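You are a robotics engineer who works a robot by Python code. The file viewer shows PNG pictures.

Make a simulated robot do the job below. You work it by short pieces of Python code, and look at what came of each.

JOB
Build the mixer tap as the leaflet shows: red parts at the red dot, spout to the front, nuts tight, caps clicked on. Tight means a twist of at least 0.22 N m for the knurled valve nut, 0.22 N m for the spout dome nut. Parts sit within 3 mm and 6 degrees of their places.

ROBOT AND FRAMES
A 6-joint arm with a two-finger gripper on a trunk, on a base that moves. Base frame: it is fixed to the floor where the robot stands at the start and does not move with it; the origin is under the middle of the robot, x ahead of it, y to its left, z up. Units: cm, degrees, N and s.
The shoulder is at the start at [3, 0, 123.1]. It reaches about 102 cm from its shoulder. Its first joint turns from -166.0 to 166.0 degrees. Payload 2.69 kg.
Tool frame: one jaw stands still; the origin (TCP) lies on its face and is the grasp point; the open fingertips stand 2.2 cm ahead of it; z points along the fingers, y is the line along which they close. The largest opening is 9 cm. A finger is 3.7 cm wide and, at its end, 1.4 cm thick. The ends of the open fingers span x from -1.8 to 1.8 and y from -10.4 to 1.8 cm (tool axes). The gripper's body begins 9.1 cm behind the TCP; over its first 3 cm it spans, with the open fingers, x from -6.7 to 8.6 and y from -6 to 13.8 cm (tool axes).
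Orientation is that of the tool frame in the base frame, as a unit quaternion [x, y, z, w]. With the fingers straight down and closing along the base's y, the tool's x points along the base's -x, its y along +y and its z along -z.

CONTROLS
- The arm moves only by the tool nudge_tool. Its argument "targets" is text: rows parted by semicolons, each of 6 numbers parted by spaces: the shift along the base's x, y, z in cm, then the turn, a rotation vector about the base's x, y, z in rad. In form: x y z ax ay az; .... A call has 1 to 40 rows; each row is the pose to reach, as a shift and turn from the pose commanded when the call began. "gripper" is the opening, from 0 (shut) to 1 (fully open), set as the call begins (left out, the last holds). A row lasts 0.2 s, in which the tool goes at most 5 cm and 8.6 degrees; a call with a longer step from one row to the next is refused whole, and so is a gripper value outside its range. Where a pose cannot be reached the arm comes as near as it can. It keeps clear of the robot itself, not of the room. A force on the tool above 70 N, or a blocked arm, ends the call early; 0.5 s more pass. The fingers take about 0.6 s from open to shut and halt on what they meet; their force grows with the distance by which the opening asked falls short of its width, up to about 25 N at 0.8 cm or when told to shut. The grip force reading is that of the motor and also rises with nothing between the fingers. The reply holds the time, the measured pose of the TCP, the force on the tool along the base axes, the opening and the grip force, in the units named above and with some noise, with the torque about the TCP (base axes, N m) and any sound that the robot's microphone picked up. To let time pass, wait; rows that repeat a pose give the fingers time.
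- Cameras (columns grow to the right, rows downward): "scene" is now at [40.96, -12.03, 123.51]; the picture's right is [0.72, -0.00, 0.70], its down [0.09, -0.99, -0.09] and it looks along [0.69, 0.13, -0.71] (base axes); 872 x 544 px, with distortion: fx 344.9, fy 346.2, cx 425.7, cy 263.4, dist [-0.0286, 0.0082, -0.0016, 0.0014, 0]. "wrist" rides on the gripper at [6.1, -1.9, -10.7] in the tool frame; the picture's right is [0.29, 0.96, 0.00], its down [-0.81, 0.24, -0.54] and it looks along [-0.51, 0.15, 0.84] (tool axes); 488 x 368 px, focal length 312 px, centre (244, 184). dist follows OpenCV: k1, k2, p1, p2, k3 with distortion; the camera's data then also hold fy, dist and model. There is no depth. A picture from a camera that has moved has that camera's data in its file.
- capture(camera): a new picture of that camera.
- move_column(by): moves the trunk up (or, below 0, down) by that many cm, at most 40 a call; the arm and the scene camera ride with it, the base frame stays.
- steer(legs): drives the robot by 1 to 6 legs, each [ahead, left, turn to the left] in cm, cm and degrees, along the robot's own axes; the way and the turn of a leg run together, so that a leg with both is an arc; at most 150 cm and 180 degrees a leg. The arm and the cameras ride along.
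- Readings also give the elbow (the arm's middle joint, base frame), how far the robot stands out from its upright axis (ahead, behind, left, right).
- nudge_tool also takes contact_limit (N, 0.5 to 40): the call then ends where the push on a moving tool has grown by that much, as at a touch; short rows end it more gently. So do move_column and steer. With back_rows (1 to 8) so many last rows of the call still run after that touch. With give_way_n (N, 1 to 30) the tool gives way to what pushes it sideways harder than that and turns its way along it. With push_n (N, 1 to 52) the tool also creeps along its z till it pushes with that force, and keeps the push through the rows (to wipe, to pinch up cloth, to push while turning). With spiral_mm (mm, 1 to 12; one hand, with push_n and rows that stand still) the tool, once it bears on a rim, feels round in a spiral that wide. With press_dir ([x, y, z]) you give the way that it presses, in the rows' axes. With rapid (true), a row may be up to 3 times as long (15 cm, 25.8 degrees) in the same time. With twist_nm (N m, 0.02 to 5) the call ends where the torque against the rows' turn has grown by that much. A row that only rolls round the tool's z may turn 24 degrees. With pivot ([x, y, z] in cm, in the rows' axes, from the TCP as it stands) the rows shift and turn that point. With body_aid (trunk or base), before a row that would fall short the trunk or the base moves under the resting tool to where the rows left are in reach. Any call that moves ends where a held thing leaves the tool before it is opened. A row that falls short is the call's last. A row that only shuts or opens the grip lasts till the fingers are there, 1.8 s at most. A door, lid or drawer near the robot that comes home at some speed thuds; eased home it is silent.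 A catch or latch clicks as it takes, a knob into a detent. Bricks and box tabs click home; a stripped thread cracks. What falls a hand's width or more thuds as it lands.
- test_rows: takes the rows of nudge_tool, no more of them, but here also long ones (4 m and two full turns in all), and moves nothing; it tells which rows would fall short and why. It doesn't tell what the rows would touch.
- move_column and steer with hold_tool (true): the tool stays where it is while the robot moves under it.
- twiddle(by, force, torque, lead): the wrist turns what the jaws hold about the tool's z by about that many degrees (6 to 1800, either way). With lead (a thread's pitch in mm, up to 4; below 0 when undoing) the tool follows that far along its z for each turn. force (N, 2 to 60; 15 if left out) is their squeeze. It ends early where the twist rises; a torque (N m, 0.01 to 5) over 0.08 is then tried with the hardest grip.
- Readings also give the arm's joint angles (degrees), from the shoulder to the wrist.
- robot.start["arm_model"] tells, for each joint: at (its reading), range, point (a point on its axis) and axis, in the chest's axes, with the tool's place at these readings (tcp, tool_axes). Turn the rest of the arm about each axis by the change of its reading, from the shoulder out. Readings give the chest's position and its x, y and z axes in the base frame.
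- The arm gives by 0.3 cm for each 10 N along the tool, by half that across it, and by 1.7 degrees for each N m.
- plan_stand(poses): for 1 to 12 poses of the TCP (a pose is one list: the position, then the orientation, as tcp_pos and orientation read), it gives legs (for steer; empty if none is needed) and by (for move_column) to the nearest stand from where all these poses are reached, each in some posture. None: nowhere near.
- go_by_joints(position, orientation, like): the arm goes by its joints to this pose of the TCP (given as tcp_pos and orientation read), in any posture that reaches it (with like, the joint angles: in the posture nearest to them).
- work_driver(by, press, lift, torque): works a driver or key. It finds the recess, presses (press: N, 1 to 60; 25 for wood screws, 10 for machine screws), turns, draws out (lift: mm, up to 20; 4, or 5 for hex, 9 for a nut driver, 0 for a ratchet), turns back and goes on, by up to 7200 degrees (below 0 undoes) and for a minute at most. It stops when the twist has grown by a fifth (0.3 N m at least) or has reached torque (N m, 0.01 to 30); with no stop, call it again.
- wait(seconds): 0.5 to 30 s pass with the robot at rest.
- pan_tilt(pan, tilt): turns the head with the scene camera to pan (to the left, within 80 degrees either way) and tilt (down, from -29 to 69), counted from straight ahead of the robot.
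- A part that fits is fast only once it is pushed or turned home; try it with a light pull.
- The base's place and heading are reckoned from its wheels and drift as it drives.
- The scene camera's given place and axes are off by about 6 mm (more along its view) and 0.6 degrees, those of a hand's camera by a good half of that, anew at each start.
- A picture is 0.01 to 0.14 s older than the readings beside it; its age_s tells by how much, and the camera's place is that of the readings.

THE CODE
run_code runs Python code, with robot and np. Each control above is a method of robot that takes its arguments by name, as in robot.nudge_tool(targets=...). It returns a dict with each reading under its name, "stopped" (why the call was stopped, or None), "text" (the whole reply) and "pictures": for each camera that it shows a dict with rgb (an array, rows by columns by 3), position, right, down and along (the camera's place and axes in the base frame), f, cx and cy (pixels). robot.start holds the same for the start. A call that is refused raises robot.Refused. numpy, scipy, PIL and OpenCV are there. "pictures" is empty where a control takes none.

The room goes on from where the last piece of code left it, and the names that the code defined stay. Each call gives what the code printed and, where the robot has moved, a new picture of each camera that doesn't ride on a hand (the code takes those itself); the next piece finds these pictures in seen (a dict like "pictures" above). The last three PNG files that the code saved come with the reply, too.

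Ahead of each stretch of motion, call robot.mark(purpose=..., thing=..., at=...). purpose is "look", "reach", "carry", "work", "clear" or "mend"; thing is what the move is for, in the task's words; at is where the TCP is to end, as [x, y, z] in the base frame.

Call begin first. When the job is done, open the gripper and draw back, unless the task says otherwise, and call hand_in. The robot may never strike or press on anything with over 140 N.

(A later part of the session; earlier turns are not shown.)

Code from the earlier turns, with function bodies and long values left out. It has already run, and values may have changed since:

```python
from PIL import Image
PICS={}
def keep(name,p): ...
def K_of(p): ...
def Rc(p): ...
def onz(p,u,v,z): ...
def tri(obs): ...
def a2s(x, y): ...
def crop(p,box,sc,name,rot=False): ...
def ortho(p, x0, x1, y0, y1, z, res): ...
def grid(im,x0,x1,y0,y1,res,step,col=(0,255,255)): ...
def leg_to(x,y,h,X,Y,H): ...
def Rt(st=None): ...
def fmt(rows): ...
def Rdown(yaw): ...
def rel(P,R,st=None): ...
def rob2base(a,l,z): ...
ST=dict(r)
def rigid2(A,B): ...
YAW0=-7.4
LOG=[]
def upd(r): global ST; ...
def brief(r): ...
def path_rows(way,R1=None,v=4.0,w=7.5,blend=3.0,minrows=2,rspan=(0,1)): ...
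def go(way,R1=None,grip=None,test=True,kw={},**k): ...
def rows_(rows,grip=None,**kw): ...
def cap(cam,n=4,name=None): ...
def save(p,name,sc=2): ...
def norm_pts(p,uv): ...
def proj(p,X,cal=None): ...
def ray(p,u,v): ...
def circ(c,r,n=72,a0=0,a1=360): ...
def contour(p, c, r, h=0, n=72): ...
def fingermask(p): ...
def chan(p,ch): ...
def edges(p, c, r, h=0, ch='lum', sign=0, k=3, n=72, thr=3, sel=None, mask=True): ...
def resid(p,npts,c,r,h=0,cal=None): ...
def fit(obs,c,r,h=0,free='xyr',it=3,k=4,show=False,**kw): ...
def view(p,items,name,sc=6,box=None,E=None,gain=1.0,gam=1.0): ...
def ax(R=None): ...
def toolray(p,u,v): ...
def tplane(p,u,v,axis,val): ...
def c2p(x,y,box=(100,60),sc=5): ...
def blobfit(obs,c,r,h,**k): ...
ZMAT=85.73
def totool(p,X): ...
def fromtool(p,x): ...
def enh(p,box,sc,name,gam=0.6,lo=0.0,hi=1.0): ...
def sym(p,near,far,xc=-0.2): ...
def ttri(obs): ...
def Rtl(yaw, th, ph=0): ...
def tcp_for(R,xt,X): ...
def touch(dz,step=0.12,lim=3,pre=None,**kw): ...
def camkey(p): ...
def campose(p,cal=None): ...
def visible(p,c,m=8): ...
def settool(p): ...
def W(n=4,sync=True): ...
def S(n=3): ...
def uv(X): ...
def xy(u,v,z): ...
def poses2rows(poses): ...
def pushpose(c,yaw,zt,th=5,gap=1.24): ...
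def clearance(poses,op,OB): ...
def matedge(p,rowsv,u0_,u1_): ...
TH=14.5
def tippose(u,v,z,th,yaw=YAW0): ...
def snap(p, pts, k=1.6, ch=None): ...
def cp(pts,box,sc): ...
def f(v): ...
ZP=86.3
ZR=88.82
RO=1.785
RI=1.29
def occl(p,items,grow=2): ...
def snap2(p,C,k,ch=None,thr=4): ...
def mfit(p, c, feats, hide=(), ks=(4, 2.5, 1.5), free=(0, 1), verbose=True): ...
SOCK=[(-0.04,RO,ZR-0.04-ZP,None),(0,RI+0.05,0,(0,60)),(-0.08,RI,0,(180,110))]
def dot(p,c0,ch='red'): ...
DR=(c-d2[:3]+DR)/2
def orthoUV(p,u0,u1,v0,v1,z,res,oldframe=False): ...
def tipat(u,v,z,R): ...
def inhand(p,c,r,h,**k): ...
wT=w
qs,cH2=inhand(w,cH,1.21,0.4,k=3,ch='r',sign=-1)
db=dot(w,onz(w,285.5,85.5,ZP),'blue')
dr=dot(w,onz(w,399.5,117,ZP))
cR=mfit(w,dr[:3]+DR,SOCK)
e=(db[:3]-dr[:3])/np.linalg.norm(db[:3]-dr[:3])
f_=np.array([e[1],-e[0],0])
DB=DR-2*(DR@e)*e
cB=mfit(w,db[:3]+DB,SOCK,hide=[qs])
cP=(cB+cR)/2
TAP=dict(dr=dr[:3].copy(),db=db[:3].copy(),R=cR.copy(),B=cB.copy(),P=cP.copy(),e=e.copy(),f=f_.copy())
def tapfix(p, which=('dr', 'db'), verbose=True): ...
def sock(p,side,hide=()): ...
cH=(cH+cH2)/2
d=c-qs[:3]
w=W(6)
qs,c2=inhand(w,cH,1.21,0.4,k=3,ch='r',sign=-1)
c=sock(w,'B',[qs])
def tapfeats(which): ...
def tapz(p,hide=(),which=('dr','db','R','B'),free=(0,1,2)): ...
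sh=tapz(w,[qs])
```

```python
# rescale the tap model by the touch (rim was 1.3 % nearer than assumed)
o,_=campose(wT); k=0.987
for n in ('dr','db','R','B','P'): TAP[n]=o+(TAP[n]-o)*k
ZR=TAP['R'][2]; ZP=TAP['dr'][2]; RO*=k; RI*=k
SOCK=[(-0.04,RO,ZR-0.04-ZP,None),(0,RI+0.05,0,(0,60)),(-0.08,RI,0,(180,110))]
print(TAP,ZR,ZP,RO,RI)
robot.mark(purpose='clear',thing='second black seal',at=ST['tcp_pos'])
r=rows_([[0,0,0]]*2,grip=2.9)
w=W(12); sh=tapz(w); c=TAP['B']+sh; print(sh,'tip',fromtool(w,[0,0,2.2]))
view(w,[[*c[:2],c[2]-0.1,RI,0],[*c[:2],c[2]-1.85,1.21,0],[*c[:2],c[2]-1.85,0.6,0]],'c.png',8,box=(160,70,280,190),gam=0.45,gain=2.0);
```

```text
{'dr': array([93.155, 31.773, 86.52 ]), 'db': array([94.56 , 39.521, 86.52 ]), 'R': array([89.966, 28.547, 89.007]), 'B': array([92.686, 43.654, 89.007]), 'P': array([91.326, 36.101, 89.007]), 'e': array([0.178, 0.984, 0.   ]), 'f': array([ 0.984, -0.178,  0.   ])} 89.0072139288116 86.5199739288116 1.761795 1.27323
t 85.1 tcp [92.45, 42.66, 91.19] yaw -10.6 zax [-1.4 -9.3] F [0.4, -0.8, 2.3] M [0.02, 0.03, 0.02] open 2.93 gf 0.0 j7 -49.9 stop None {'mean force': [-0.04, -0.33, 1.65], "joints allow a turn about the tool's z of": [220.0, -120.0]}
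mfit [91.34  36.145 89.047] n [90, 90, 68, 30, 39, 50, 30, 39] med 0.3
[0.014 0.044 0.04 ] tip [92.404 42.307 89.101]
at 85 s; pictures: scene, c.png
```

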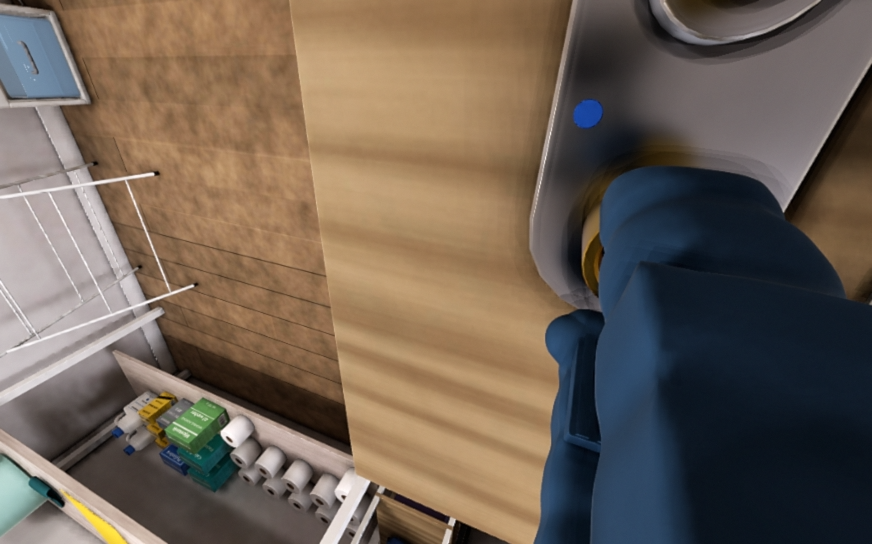

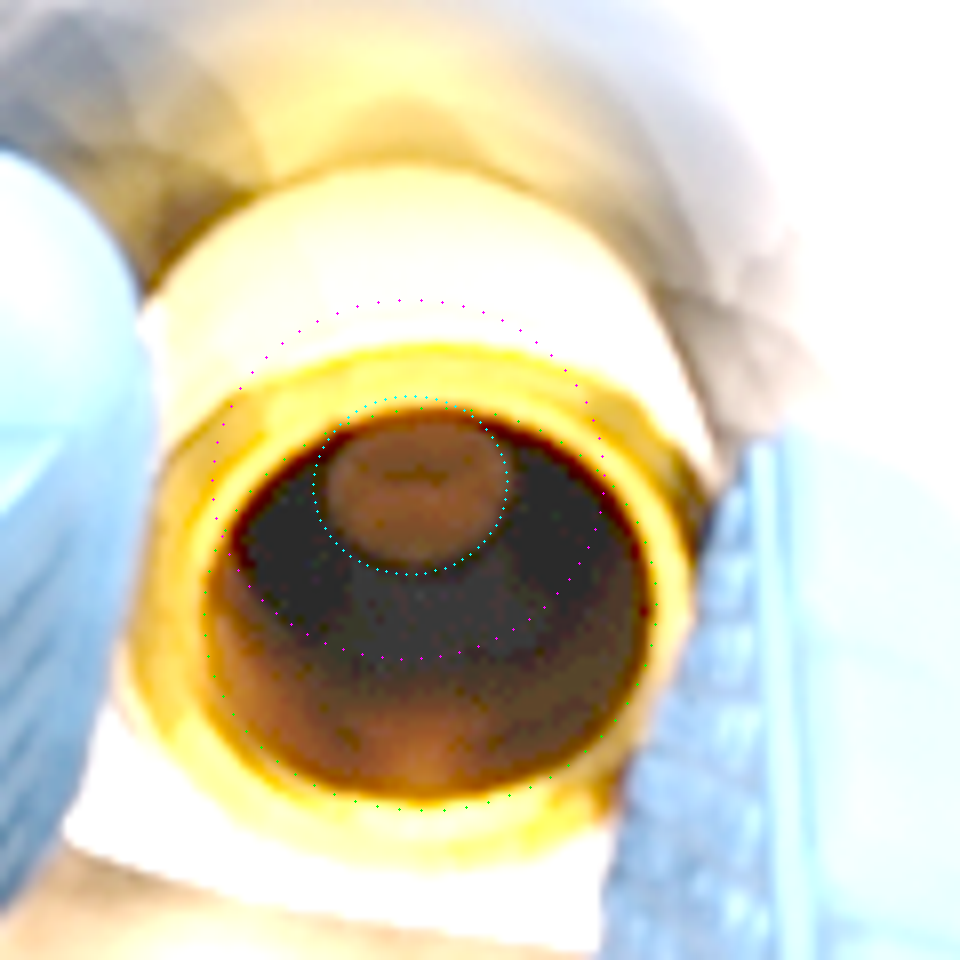

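```python
s14=PICS['s14']; s9=PICS['s9']
q=fit(s14,[84.42,-9.0,86.1],1.24,0,'xyr',ch='rb',sign=1); print(q)
ims=[view(s14,[[*q[:3],q[3],0],[*q[:2],q[2]-0.3,q[3],0],[*q[:2],q[2]-0.4,q[3],0]],None,9,box=(310,10,410,120),gam=0.6)]
p=PICS['w22']; q=fit(p,[78.74,15.41,86.1],1.2,0,'xyr',ch='lum',sign=1); print(q)
ims.append(view(p,[[*q[:3],q[3],0],[*q[:2],q[2]-0.3,q[3],0],[*q[:2],q[2]-0.4,q[3],0]],None,14,box=(168,186,232,256),gam=0.6))
im=Image.new('RGB',(1800,990)); im.paste(Image.fromarray(ims[0]),(0,0)); im.paste(Image.fromarray(ims[1]),(900,0)); im.save('c.png')
```

```text
[84.422 -8.996 86.1    1.239  0.   ]
[78.742 15.413 86.1    1.245  0.   ]
at 85 s; pictures: c.png
```

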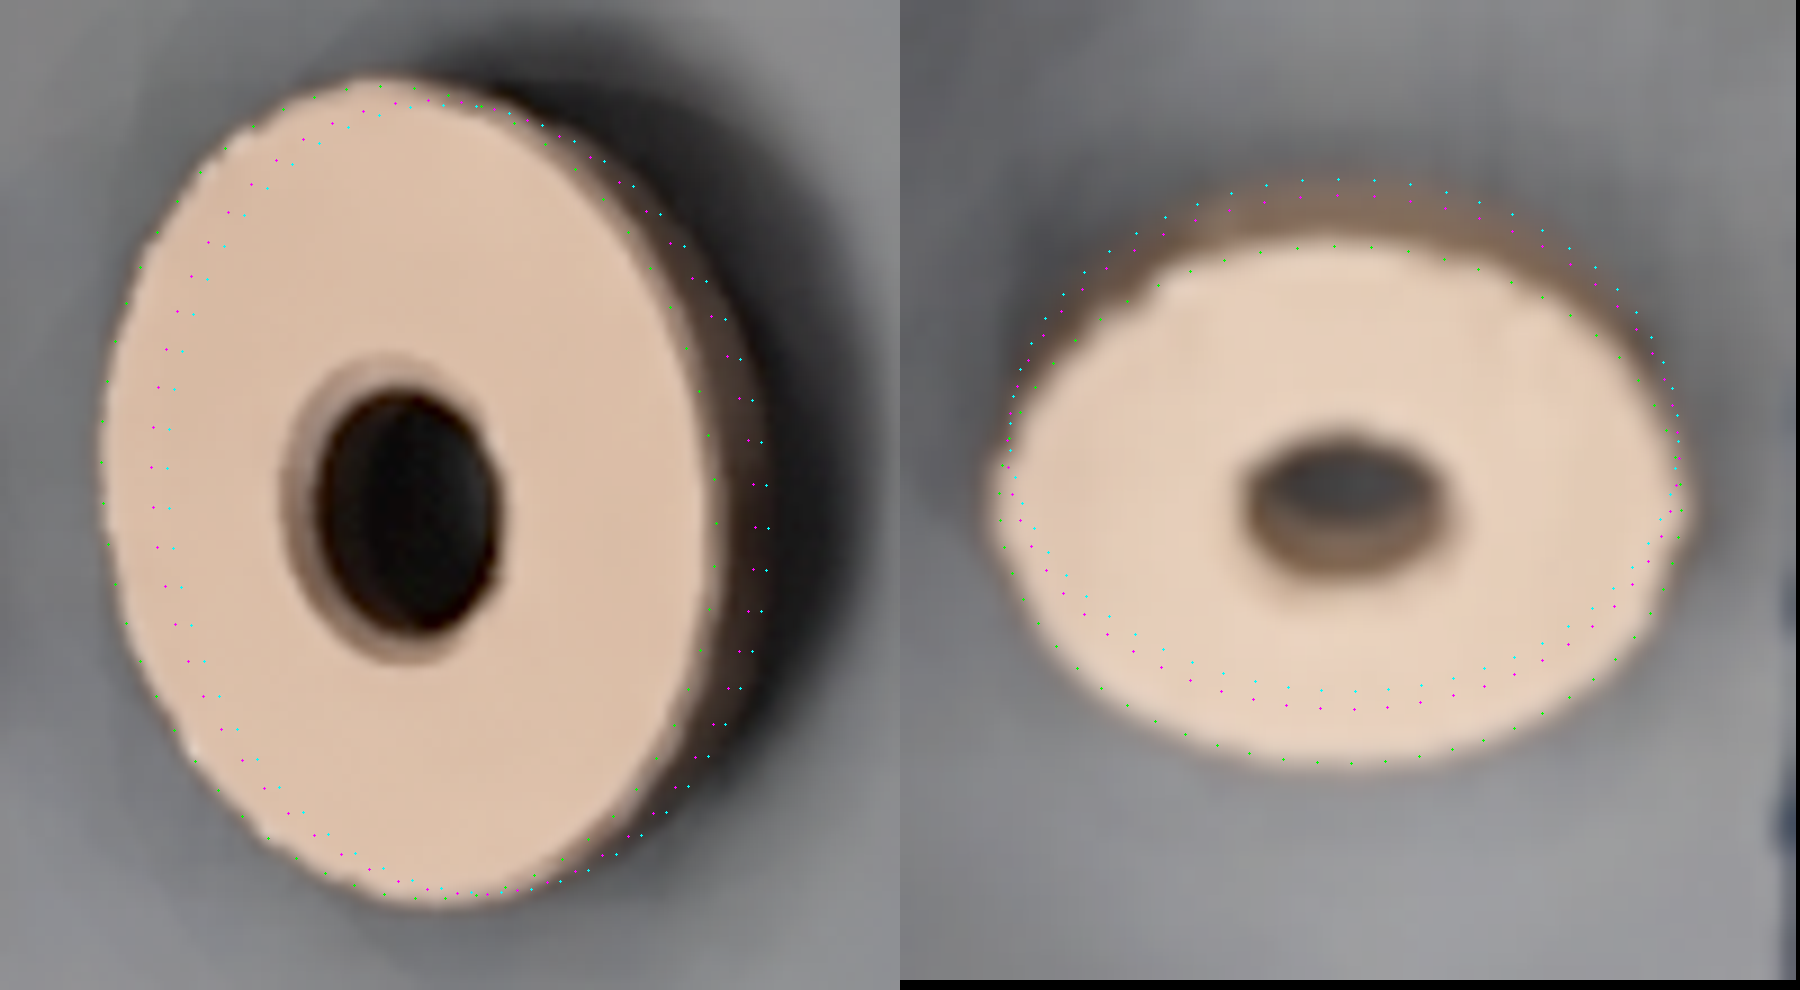

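```python
R1=Rtl(YAW0,9.5); P0=np.array(ST['tcp_pos'])
robot.mark(purpose='reach',thing='copper washer',at=list(tipat(76.2,24.0,ZMAT,R1)))
go([P0+[0,0,7],tipat(84,38,96,R1),tipat(76.2,23.95,92,R1),tipat(76.2,23.95,87.0,R1)],R1,grip=2.9,v=4,blend=4)
w=W(); s=S()
q=fit(w,[78.74,15.41,86.13],1.22,0,'xyr',k=6,ch='lum',sign=1); print(uv(q),q[3],totool(w,q),fit.rms,'tip',uv(fromtool(w,[0,0,2.2])))
view(w,[q],'d.png',4,box=(100,60,340,300),gam=0.7);
```

```text
t 88.4 tcp [78.71, 14.16, 89.13] yaw -7.2 zax [-1.5 -9.1] F [-0.7, 0.4, 0.2] M [-0.01, -0.02, -0.02] open 2.93 gf 0.1 j7 -30.2 stop None {"joints allow a turn about the tool's z of": [200.0, -140.0]}
[76.184 25.334 86.13 ] 1.2441256527004623 [-0.006 -1.617  2.861] 0.1843745966918736 tip [76.199 23.847 87.046]
at 88 s; pictures: scene, d.png
```

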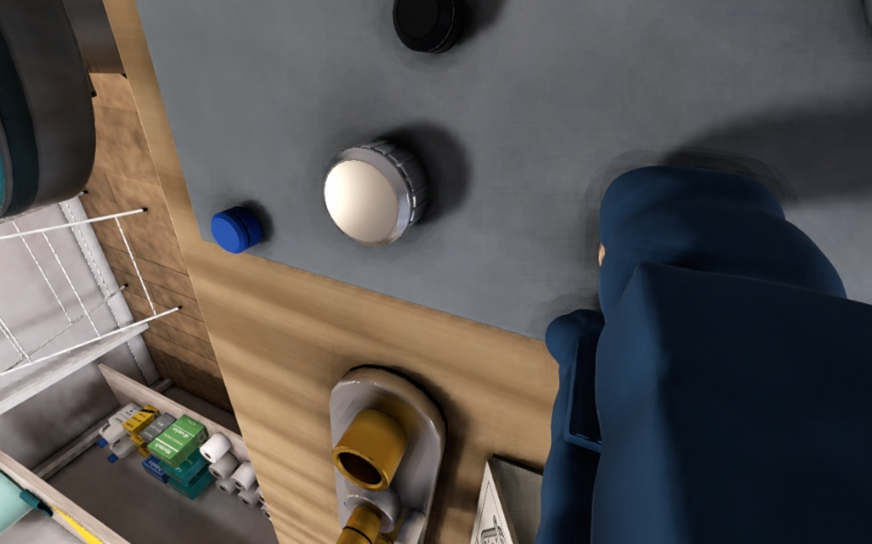

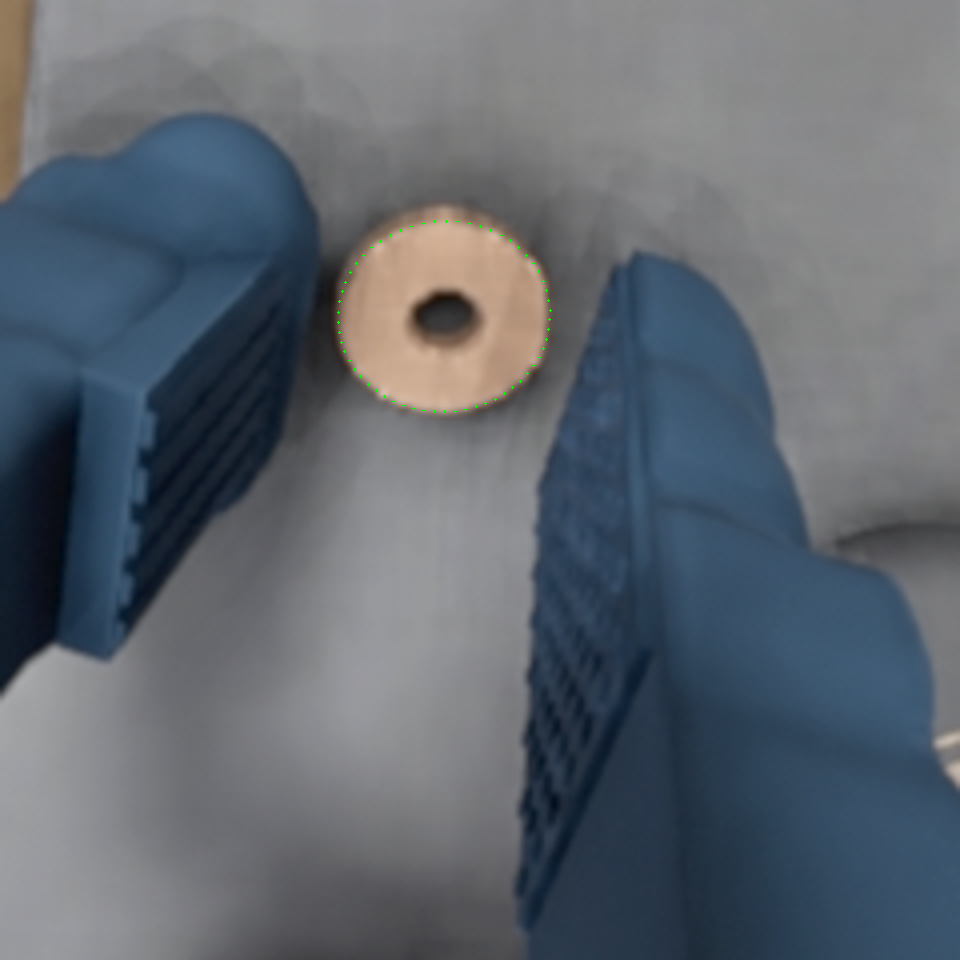

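```python
def pinch(q,R1,yaw=YAW0,gap=1.42,close=1.95):
    yy=ax(Rdown(yaw))[1]
    P=tcp_for(R1,[0,0,2.2],[*(q[:3]+yy*gap)[:2],86.3]); d=np.array(rel(P,R1))
    r=touch(0.9,0.09,3,pre=[d*np.array([.8,.8,.5,.8,.8,.8]),d])
    assert r['stopped']
    rows_([[0,0,-0.2],[0,0,-0.33]])
    r=rows_([[0,0,0]]*2,grip=close)
    return r
R1=Rtl(YAW0,9.6)
r=pinch(q,R1)
wg=W()
if r['grasp_force']>4:
    robot.mark(purpose='carry',thing='copper washer',at=list(np.array(ST['tcp_pos'])+[0,0,1.0]))
    r=rows_([[0,0,z] for z in (0.15,0.35,0.6,0.9,1.2,1.4)])
w=W(6)
q=fit(w,fromtool(w,[0,-1.25,1.6]),1.23,0,'xyr',k=6,ch='lum',sign=1); print(totool(w,q),q[3],fit.rms,fit.n)
view(w,[q],'d.png',4,box=(100,60,340,300),gam=0.7);
```

```text
t 90.5 tcp [78.68, 14.21, 88.08] yaw -7.5 zax [-1.3 -9.1] F [-0.5, 0.5, 0.1] M [0.03, -0.03, 0.0] open 2.93 gf 0.1 j7 -30.4 stop stopped in row 8: the force on the tool changed by as much as was asked; the commanded pose now lies on the row's line, as far along as the tool got {"joints allow a turn about the tool's z of": [200.0, -140.0], 'stopped in row 8': "the force on the tool changed by as much as was asked; the commanded pose now lies on the row's line, as far along as the tool got"}
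t 91.0 tcp [78.63, 14.47, 88.0] yaw -7.6 zax [-1.4 -8.7] F [-1.0, 0.0, 8.4] M [0.28, -0.04, 0.03] open 2.84 gf 0.1 j7 -30.1 stop None {"joints allow a turn about the tool's z of": [200.0, -140.0]}
t 92.0 tcp [78.7, 14.31, 87.93] yaw -7.6 zax [-1.4 -9.2] F [0.6, 1.6, 6.6] M [0.14, -0.05, -0.02] open 2.18 gf 5.9 j7 -30.6 stop None {'mean force': [0.05, 1.33, 7.02], "joints allow a turn about the tool's z of": [200.0, -140.0]}
t 93.4 tcp [78.77, 14.12, 88.33] yaw -7.6 zax [-1.5 -9.4] F [-0.3, 0.1, 0.1] M [0.04, -0.01, -0.01] open 1.91 gf 0.1 j7 -30.9 stop stopped in row 5: the held thing left the tool; the commanded pose is now the measured one {"joints allow a turn about the tool's z of": [200.0, -140.0], 'stopped in row 5': 'the held thing left the tool; the commanded pose is now the measured one'}
[ 0.144 -1.46   1.564] 1.2109256550363763 0.12792789544219157 47
at 93 s; pictures: scene, d.png
```

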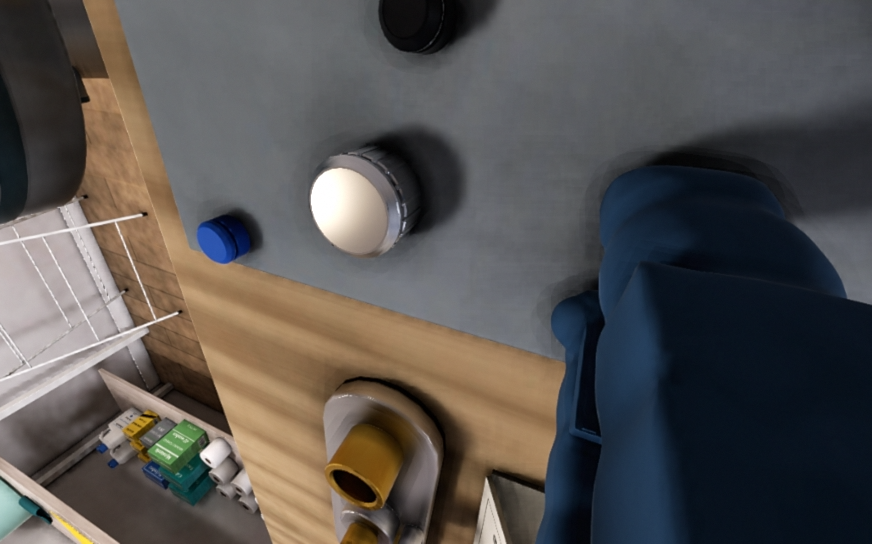

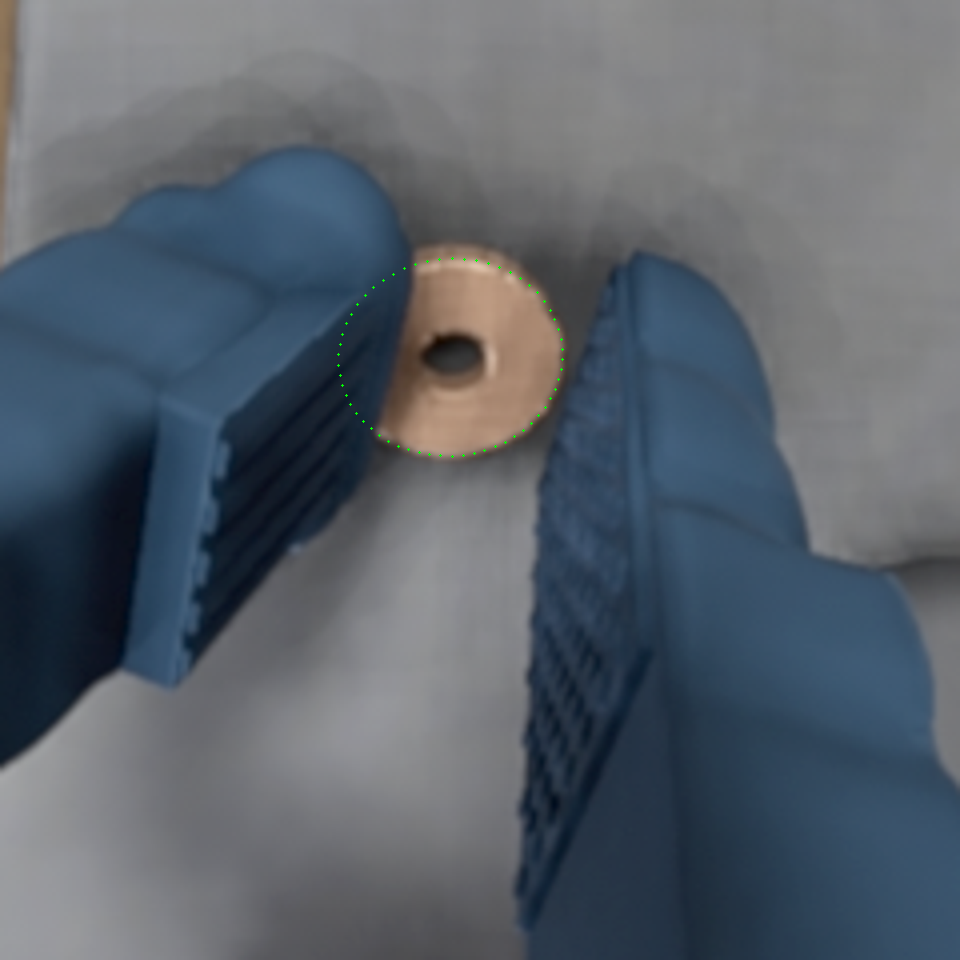

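```python
q=fit(w,xy(76.2,25.35,86.13),1.23,0,'xy',k=6,ch='lum',sign=1); u0,v0,_=uv(q); print(uv(q),'leaflet corner',uv(onz(PICS['w26'],202,188.5,85.4)))
def vedge(u): return 30.14-(u-80.5)*0.017
VE=vedge(u0); vt=VE-1.22+0.5-1.3
robot.mark(purpose='mend',thing='copper washer (slid to the mat edge for a grip)',at=list(tippose(u0,vt,ZMAT,TH)[0]))
poses=[tippose(u0,v0-1.5,ZMAT+0.5,8),tippose(u0,v0-1.45,ZMAT+0.17,5.5)]
for f,th in ((0.12,5),(0.35,5),(0.6,6),(0.8,8.5),(0.93,12),(1,TH)):
    poses.append(tippose(u0,v0-1.4+(vt-v0+1.4)*f,ZMAT+0.16,th))
r=rows_(poses2rows(poses),grip=2.9)
w=W()
q=fit(w,xy(u0,vt+1.35,86.13),1.23,0,'xyr',k=6,ch='lum',sign=1); print(uv(q),q[3],totool(w,q),fit.rms,'tip',uv(fromtool(w,[0,0,2.2])))
view(w,[q],'d.png',4,box=(100,60,340,300),gam=0.7);
```

```text
[76.144 25.322 86.13 ] leaflet corner [79.291 39.691 85.4  ]
t 95.5 tcp [79.28, 18.65, 87.9] yaw -7.3 zax [ -1.9 -14.1] F [-0.1, 1.1, -0.2] M [-0.01, 0.06, -0.02] open 2.91 gf 0.0 j7 -42.2 stop None {"joints allow a turn about the tool's z of": [210.0, -130.0]}
[76.052 29.637 86.13 ] 1.2482158033007267 [-0.092 -1.306  1.597] 0.20070840307811272 tip [76.148 28.222 85.872]
at 95 s; pictures: scene, d.png
```

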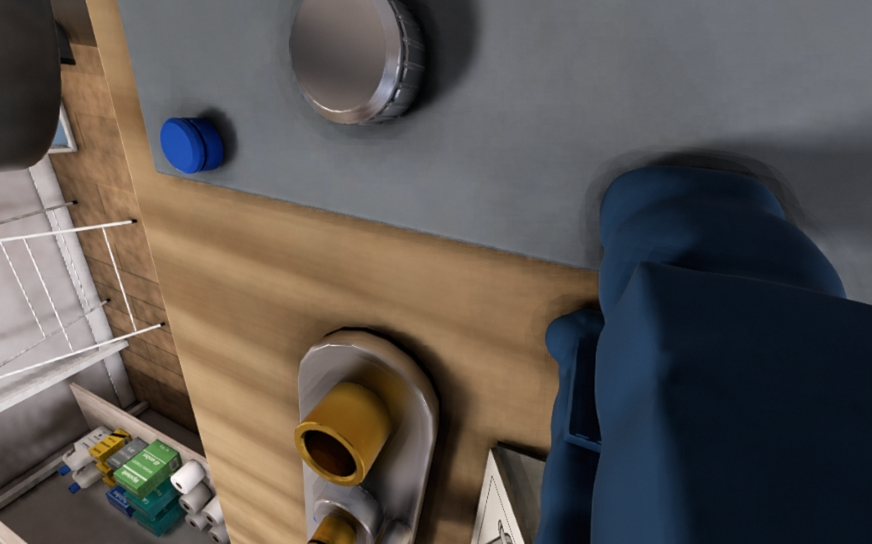

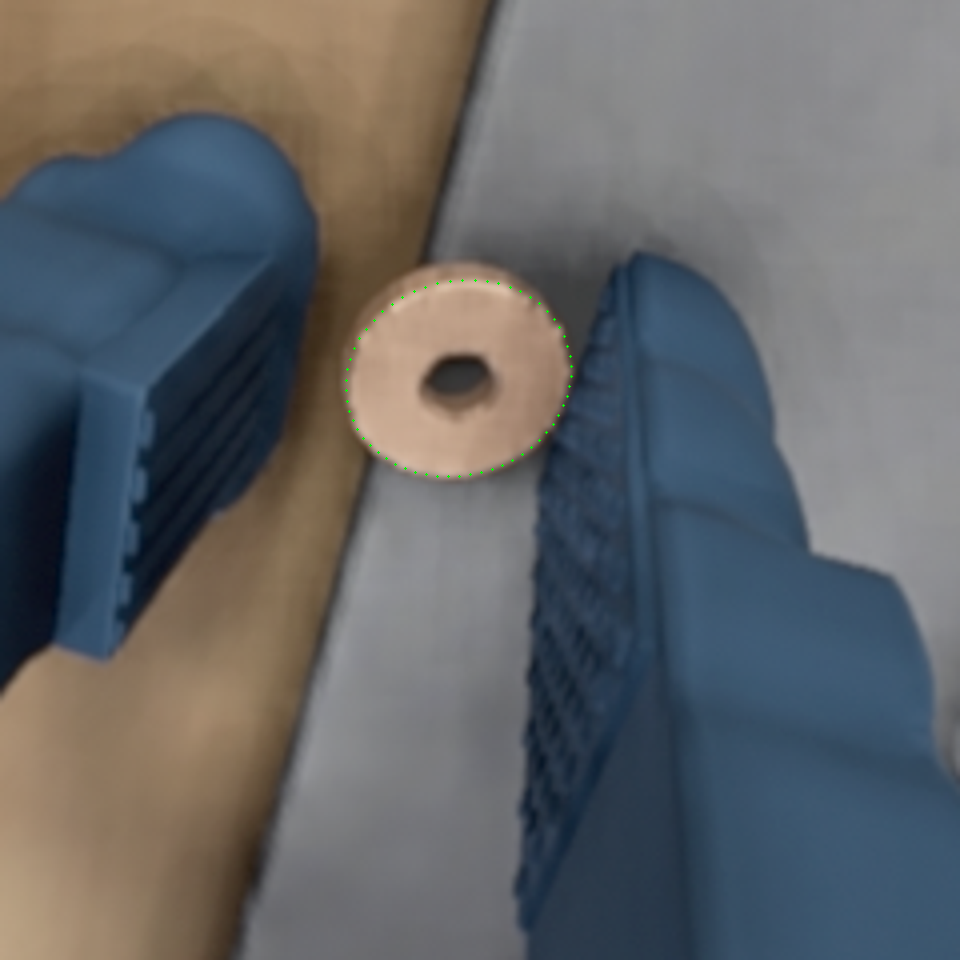

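```python
def brief(r):
    extra={k:v for k,v in r.items() if k not in ('text','pictures','clock','tcp_pos','orientation','ft_force','moment','opening','grasp_force','joint angles','elbow','trunk travel left (down, up)','robot x, y, heading','stands out','chest position','chest axes','head pan, tilt','stopped') and not k.startswith('joints allow') and not k.startswith('stopped in')}
    m=Rt(r).as_matrix()
    print('t',r['clock'],'tcp',r['tcp_pos'],'yaw %.1f'%np.degrees(np.arctan2(m[1,0],m[0,0])),'zax',np.round(np.degrees(m[:2,2]),1),'F',r['ft_force'],'M',r['moment'],'open',r['opening'],'gf',r['grasp_force'],'j7',r['joint angles'][-1],'STOP '+r['stopped'][:70] if r['stopped'] else '',extra if extra else '')
robot.mark(purpose='reach',thing='copper washer',at=list(np.array(ST['tcp_pos'])-[0,0,0.1]))
r=touch(0.35,0.06,2.5)
r=rows_([[0,0,0]]*2,grip=2.05)
w=W()
def heldz(p,q,zt):
    o,wv=toolray(p,*proj(p,q[:3])[0]); return o+wv*(zt-o[2])/wv[2]
q=fit(w,q[:3],1.23,0,'xy',k=6,ch='lum',sign=1); cH=heldz(w,q,1.52); print(totool(w,q),cH)
assert r['grasp_force']>4
R1=Rtl(YAW0-12,14.3)
P=tcp_for(R1,cH,TAP['R']+[0,0,1.9])
P0=np.array(ST['tcp_pos'])
robot.mark(purpose='carry',thing='copper washer',at=list(P-[0,0,1.3]))
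go([P0+[0,0,P[2]-P0[2]+1.0],P+[0,0,0.8],P],R1,v=2.5,blend=4,rspan=(0.2,1))
w=W(6)
qs,c2=inhand(w,cH,1.23,0,k=3,ch='lum',sign=1); print(c2,cH,fit.n,fit.rms); qs[4]=0.4
sh=tapz(w,[qs],('dr','R')); c=TAP['R']+sh; print(sh,'offset',c-qs[:3])
view(w,[[*c,RO,0],[*c,RI,0],[*c[:2],c[2]-ZR+ZP,RO,0],qs],'d.png',8,box=(160,70,280,190),gam=0.6,E=mfit.E);
```

```text
t 96.6 tcp [79.23, 18.65, 87.9] yaw -7.3 zax [ -2.  -14.1] F [0.7, 0.3, 0.9] M [-0.02, -0.02, -0.05] open 2.91 gf 0.2 j7 -42.1 STOP stopped in row 3: the force on the tool changed by as much as was aske 
t 97.4 tcp [79.23, 18.65, 87.9] yaw -7.3 zax [ -2.  -14.1] F [-0.5, -0.3, 1.6] M [0.02, 0.0, -0.01] open 2.22 gf 5.0 j7 -42.1  {'mean force': [-0.45, 0.17, 1.25]}
[-0.149 -1.241  1.617] [-0.098 -1.246  1.52 ]
t 100.1 tcp [89.78, 27.7, 92.71] yaw -19.4 zax [ -4.7 -13.3] F [0.6, -0.3, 0.1] M [0.02, -0.01, 0.02] open 2.22 gf 5.8 j7 -46.1  
[-0.094 -1.262  1.516] [-0.098 -1.246  1.52 ] 41 0.2515907821701196
mfit [91.439 35.955 89.053] n [72, 29, 19, 7] med 0.24
[ 0.113 -0.145  0.046] offset [ 0.104 -0.339 -1.805]
at 100 s; pictures: scene, d.png
```

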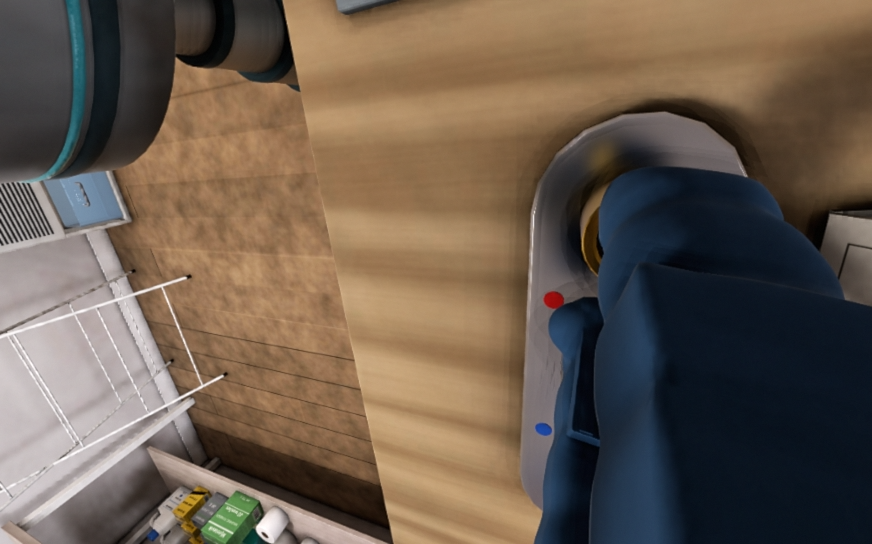

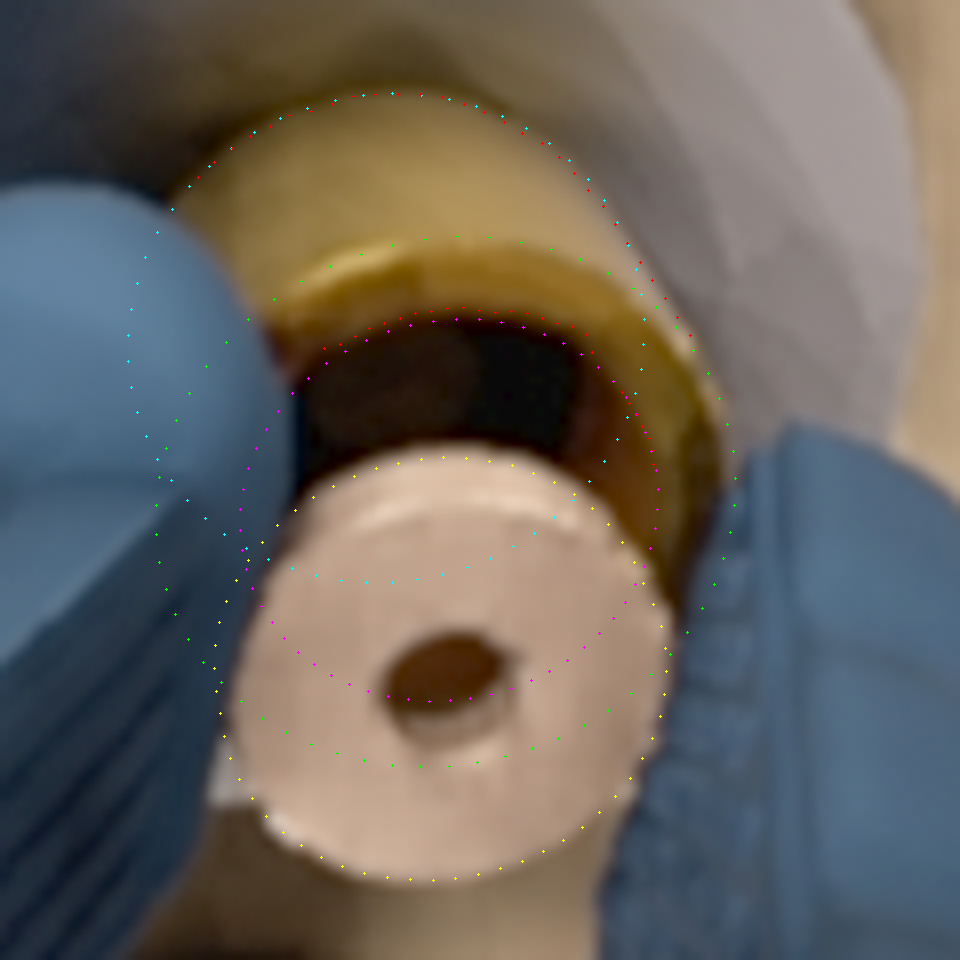

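```python
def center_and_touch(side,cH,which,h0=1.05,r_=1.22,dz=0.8):
    global w
    qs=np.r_[fromtool(w,cH),r_,0.4]; sh=tapz(w,[qs],which); c=TAP[side]+sh
    d=c+[0,0,h0]-qs[:3]
    rows_([d*0.5+[d[0]*0.3,d[1]*0.3,0],d])
    w=W(5); qs=np.r_[fromtool(w,cH),r_,0.4]; sh=tapz(w,[qs],which); c=TAP[side]+sh; d=c-qs[:3]; print('offset',d)
    r=touch(dz,0.08,2.5,pre=[[d[0],d[1],-0.1]])
    w=W(6); qs=np.r_[fromtool(w,cH),r_,0.4]; sh=tapz(w,[qs],which); c=TAP[side]+sh; d=c-qs[:3]; print('offset',d,'tip over rim',fromtool(w,[0,0,2.2])[2]-c[2])
    view(w,[[*c,RO,0],[*c,RI,0],[*c[:2],c[2]-ZR+ZP,RO,0],qs],'d.png',8,box=(160,70,280,190),gam=0.6)
    return d
cH=(cH+c2)/2+np.array([0.02,0,0])
d=center_and_touch('R',cH,('dr','R'))
```

```text
mfit [91.439 35.955 89.053] n [72, 29, 19, 7] med 0.24
t 100.8 tcp [89.92, 27.49, 91.8] yaw -19.3 zax [ -4.7 -13.3] F [0.0, -0.1, 0.2] M [0.04, -0.01, -0.01] open 2.22 gf 4.8 j7 -47.0  
mfit [91.561 35.957 88.945] n [74, 26, 15, 1] med 0.38
offset [-0.025 -0.006 -1.09 ]
t 103.1 tcp [89.96, 27.37, 91.21] yaw -19.4 zax [ -4.8 -13.3] F [-0.2, -0.7, 0.6] M [-0.03, -0.03, -0.02] open 2.22 gf 5.2 j7 -47.4 STOP stopped in row 9: the force on the tool changed by as much as was aske 
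mfit [91.366 35.849 88.89 ] n [71, 32] med 0.24
offset [-0.063  0.    -0.597] tip over rim 0.2441938970040951
at 103 s; pictures: scene, d.png
```

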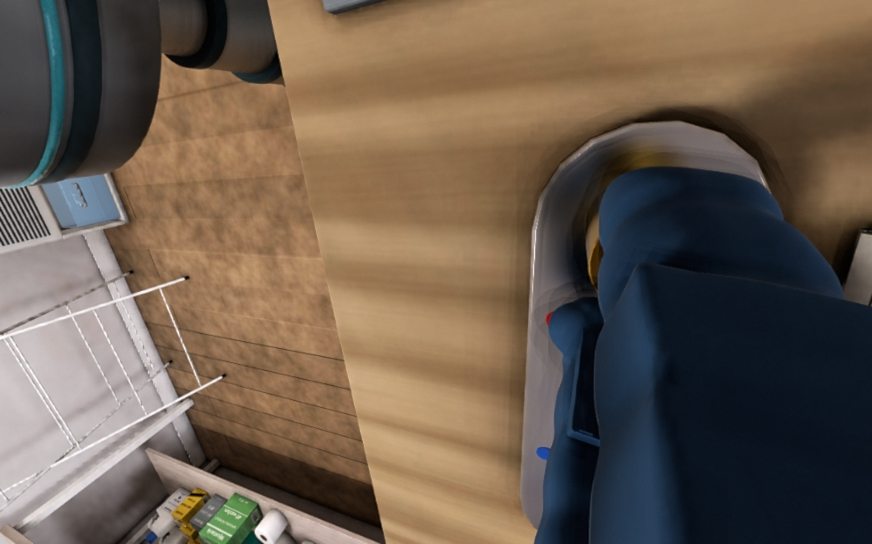

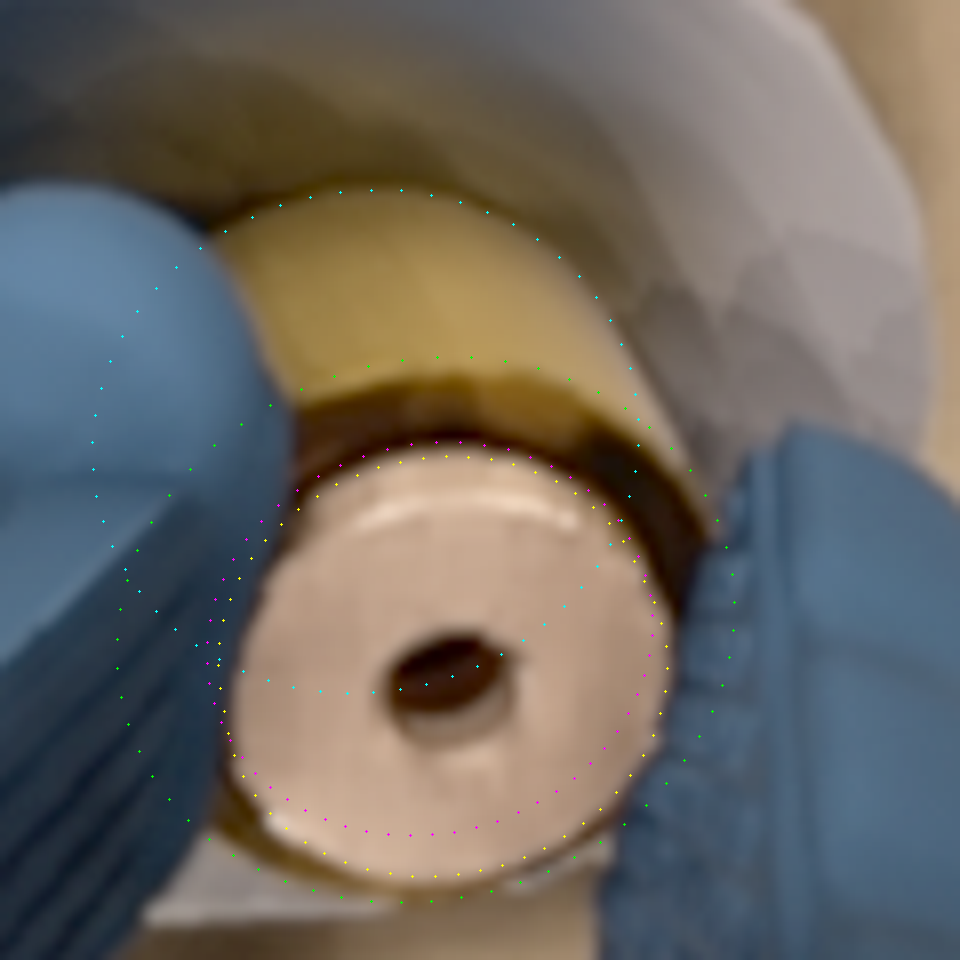

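```python
rows_([[-0.075,0.0,0.03]])
w=W(6); qs=np.r_[fromtool(w,cH),1.22,0.4]; sh=tapz(w,[qs],('dr','R')); d=TAP['R']+sh-qs[:3]; print('offset',d)
if np.hypot(*d[:2])<0.06:
    robot.mark(purpose='clear',thing='copper washer',at=ST['tcp_pos'])
    r=rows_([[0,0,0]]*2,grip=2.9)
    w=W(8); sh=tapz(w,(),('dr','R')); c=TAP['R']+sh
    view(w,[[*c[:2],c[2]-0.1,RI,0],[*c[:2],c[2]-1.45,1.22,0],[*c[:2],c[2]-1.45,0.4,0]],'d.png',8,box=(160,70,280,190),gam=0.6,gain=1.3);
```

```text
t 103.4 tcp [89.78, 27.45, 91.31] yaw -19.4 zax [ -4.8 -13.3] F [1.0, 0.0, 2.1] M [0.0, -0.03, 0.0] open 2.22 gf 5.0 j7 -47.2  
mfit [91.396 35.83  89.066] n [90, 30, 3] med 0.32
offset [ 0.023 -0.028 -0.538]
t 104.3 tcp [89.75, 27.44, 91.32] yaw -19.4 zax [ -4.7 -13.4] F [0.1, 0.3, -0.6] M [0.01, 0.0, 0.0] open 2.82 gf 0.1 j7 -47.1  {'mean force': [0.17, 0.04, 0.88]}
mfit [91.386 35.834 89.076] n [90, 48, 30, 42] med 0.4
at 104 s; pictures: scene, d.png
```

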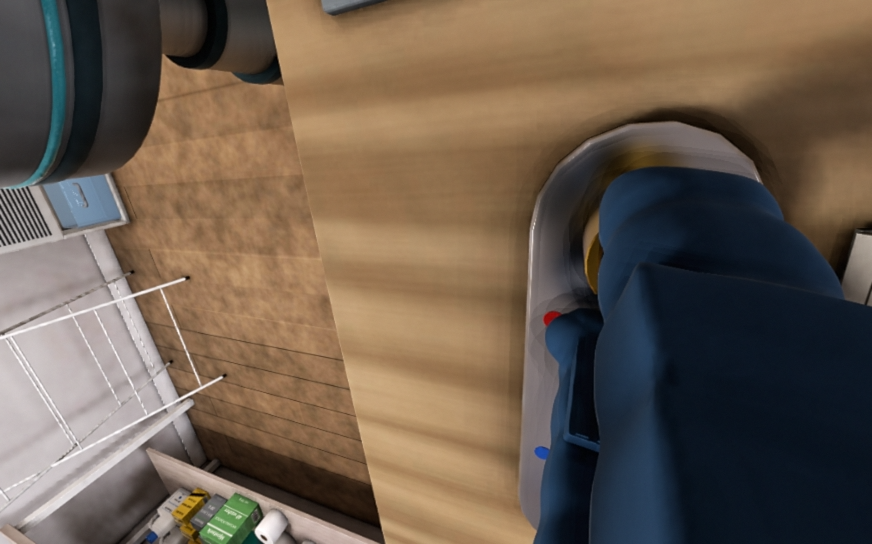

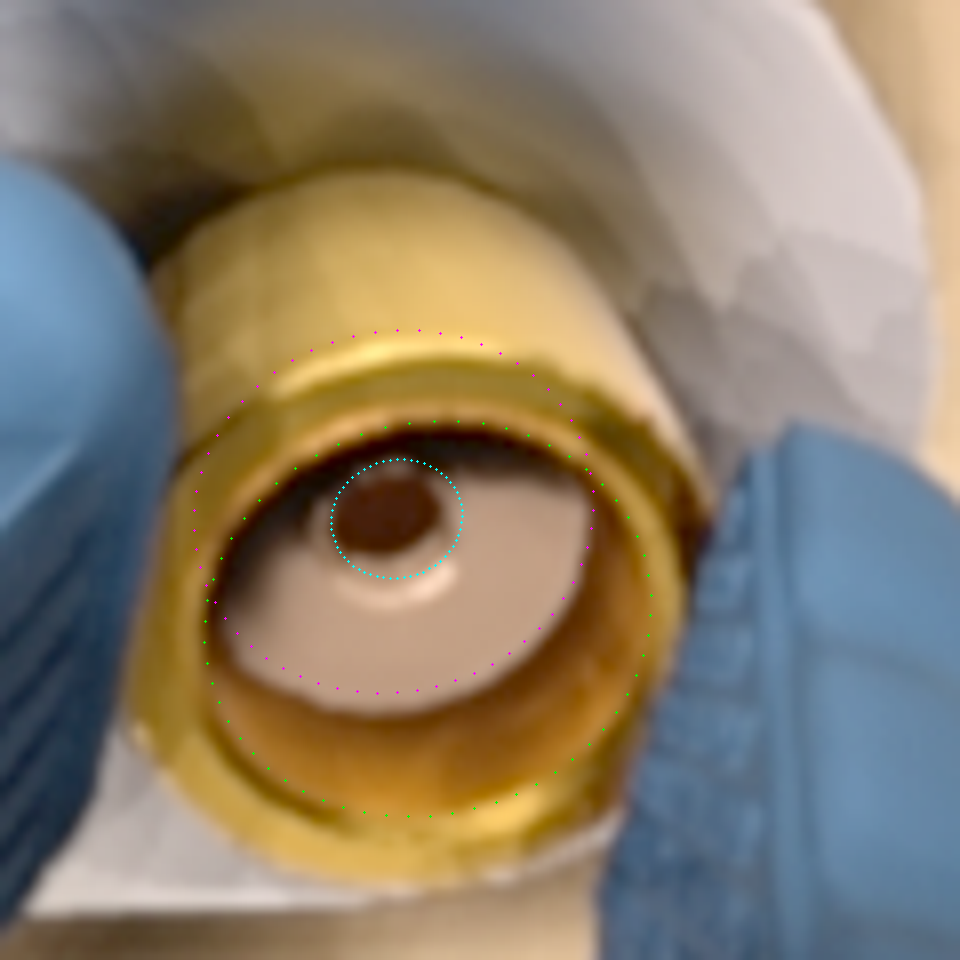

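```python
YW=YAW0+65
wb=xy(84.9,2.1,86.13)
P,R1=pushpose(wb,YW,88.3,5,1.45)
P0=np.array(ST['tcp_pos'])
robot.mark(purpose='reach',thing='second copper washer',at=list(P-[0,0,2.4]))
go([P0+[0,0,3.2],P+[0,0,3.5],P],R1,grip=2.9,v=3.5,blend=4,rspan=(0.15,0.9))
w=W(); s=S()
q=fit(w,wb,1.23,0,'xyr',k=10,ch='lum',sign=1); print(uv(q),q[3],totool(w,q),fit.rms,'tip',uv(fromtool(w,[0,0,2.2])))
view(w,[q],'d.png',2,box=(0,0,488,368),gam=0.8);
```

```text
t 109.1 tcp [85.47, -9.54, 90.43] yaw 57.5 zax [ 4.1 -2.7] F [1.4, -0.2, 0.0] M [-0.05, -0.04, 0.01] open 2.82 gf 0.0 j7 -54.5  
[84.484  2.098 86.13 ] 1.239685634168454 [-0.201 -1.984  4.039] 0.20102320095936993 tip [86.22   1.511 88.13 ]
at 109 s; pictures: scene, d.png
```

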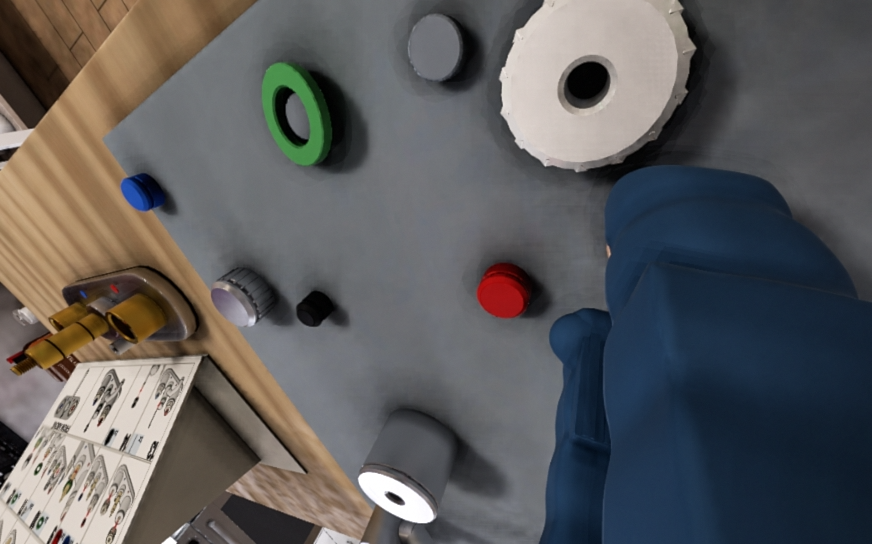

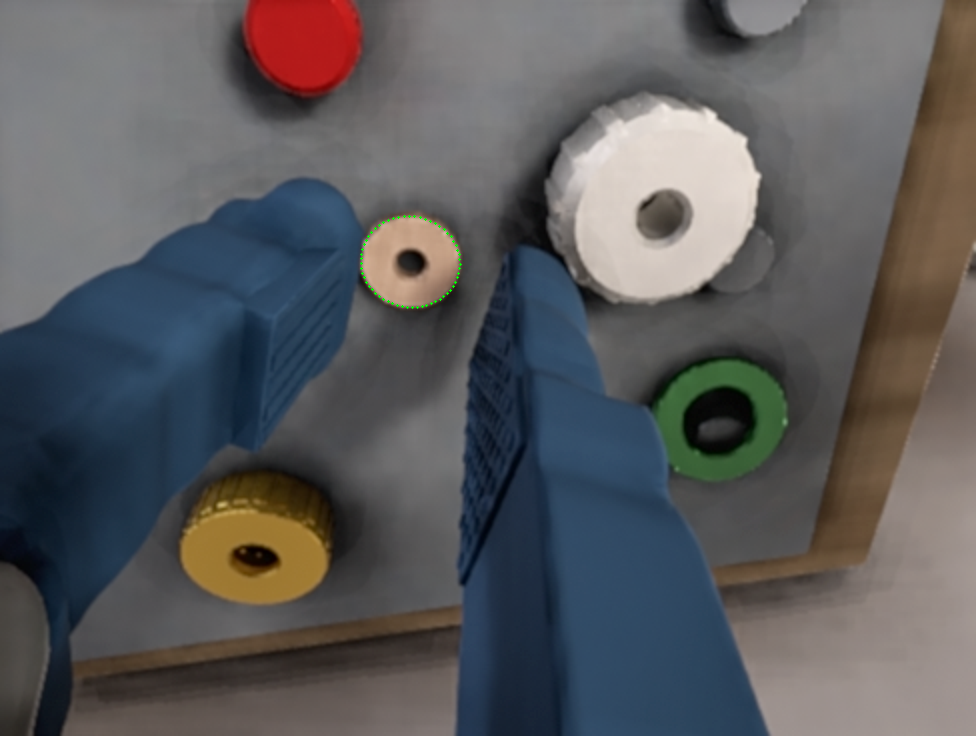

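```python
print([l['head pan, tilt'] for l in LOG[-6:]],LOG[-1]['joint angles'],LOG[-1]['trunk travel left (down, up)'])
wWB=w
def top(p,u,v,z,r,**k):
    q=fit(p,onz(p,u,v,z),r,0,'xyr',**k); return q
hb=top(w,332,107.5,87.9,0.5,ch='lum',sign=-1,k=4); print('hanB hole',uv(hb),hb[3])
hb2=fit(w,hb[:3],2.2,2.1,'xyr',ch='lum',sign=1,k=6); print('hanB',uv(hb2),hb2[3],fit.rms)
cr=fit(w,onz(w,151,17,87.0),1.0,1.2,'xyr',ch='red',sign=1,k=6); print('capR',uv(cr),cr[3],fit.rms)
nb=fit(w,onz(w,127.5,277,87.6),2.2,1.85,'xyr',ch='yel',sign=1,k=6); print('nutB',uv(nb),nb[3],fit.rms)
OB={'hanB':(*uv(hb)[:2],2.35),'capR':(*uv(cr)[:2],1.05),'nutB':(*uv(nb)[:2],2.3),'knob':(83.9,19.45,0.85),'dome':(85.4,24.8,1.6),'shrB':(71.7,17.4,2.8)}
u0,v0,_=uv(q); UL=78.8
B=np.array([[u0,v0],[u0-3.2*np.sin(np.radians(65)),v0+3.2*np.cos(np.radians(65))],[UL,v0+3.2],[UL,v0+8.0]])
ZT=ZMAT+0.18
poses=[pushpose(q[:3],YW,87.0,5,1.42),pushpose(q[:3],YW,86.2,5,1.42),pushpose(q[:3],YW,ZT,5,1.42)]
for s_ in np.linspace(0,1,13)[1:]:
    c=(1-s_)**3*B[0]+3*s_*(1-s_)**2*B[1]+3*s_*s_*(1-s_)*B[2]+s_**3*B[3]; t=3*(1-s_)**2*(B[1]-B[0])+6*s_*(1-s_)*(B[2]-B[1])+3*s_*s_*(B[3]-B[2])
    poses.append(pushpose(xy(*c,0),YAW0+np.degrees(np.arctan2(-t[0],t[1])),ZT))
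for v in np.linspace(v0+8,26.0,12)[1:]: poses.append(pushpose(xy(UL,v,0),YAW0,ZT))
poses.append(pushpose(xy(UL,26.7,0),YAW0,ZT))
rows=np.array(poses2rows(poses)); print(np.degrees(np.linalg.norm(np.diff(rows[:,3:],axis=0),axis=1)).round(1))
print(clearance(poses,2.9,OB),robot.test_rows(targets=fmt(rows))['text'])
```

```text
[[21.9, 38.1], [21.9, 38.1], [21.9, 38.1], [21.9, 38.1], [21.9, 38.1], [21.9, 38.1]] [-20.0, 45.2, 0.0, 117.7, 9.7, 20.7, -54.5] [-30.0, 24.0]
hanB hole [90.351  2.998 87.9  ] 0.604171575521672
hanB [90.361  3.036 87.9  ] 2.062727761335714 0.5972961846161835
capR [83.53   7.514 87.   ] 1.0312655783979392 0.22885871490986895
nutB [77.822 -6.132 87.6  ] 2.0605601568014036 0.4729627912933137
[0.  0.  1.9 2.7 3.6 4.5 5.4 6.2 6.8 7.2 7.3 7.  6.5 5.9 0.  0.  0.  0.  0.  0.  0.  0.  0.  0.  0.  0. ]
{'hanB': -0.14, 'capR': 1.12, 'nutB': 5.69, 'knob': 2.25, 'dome': 3.0, 'shrB': 2.3} every row is in reach
at 109 s; pictures: scene
```

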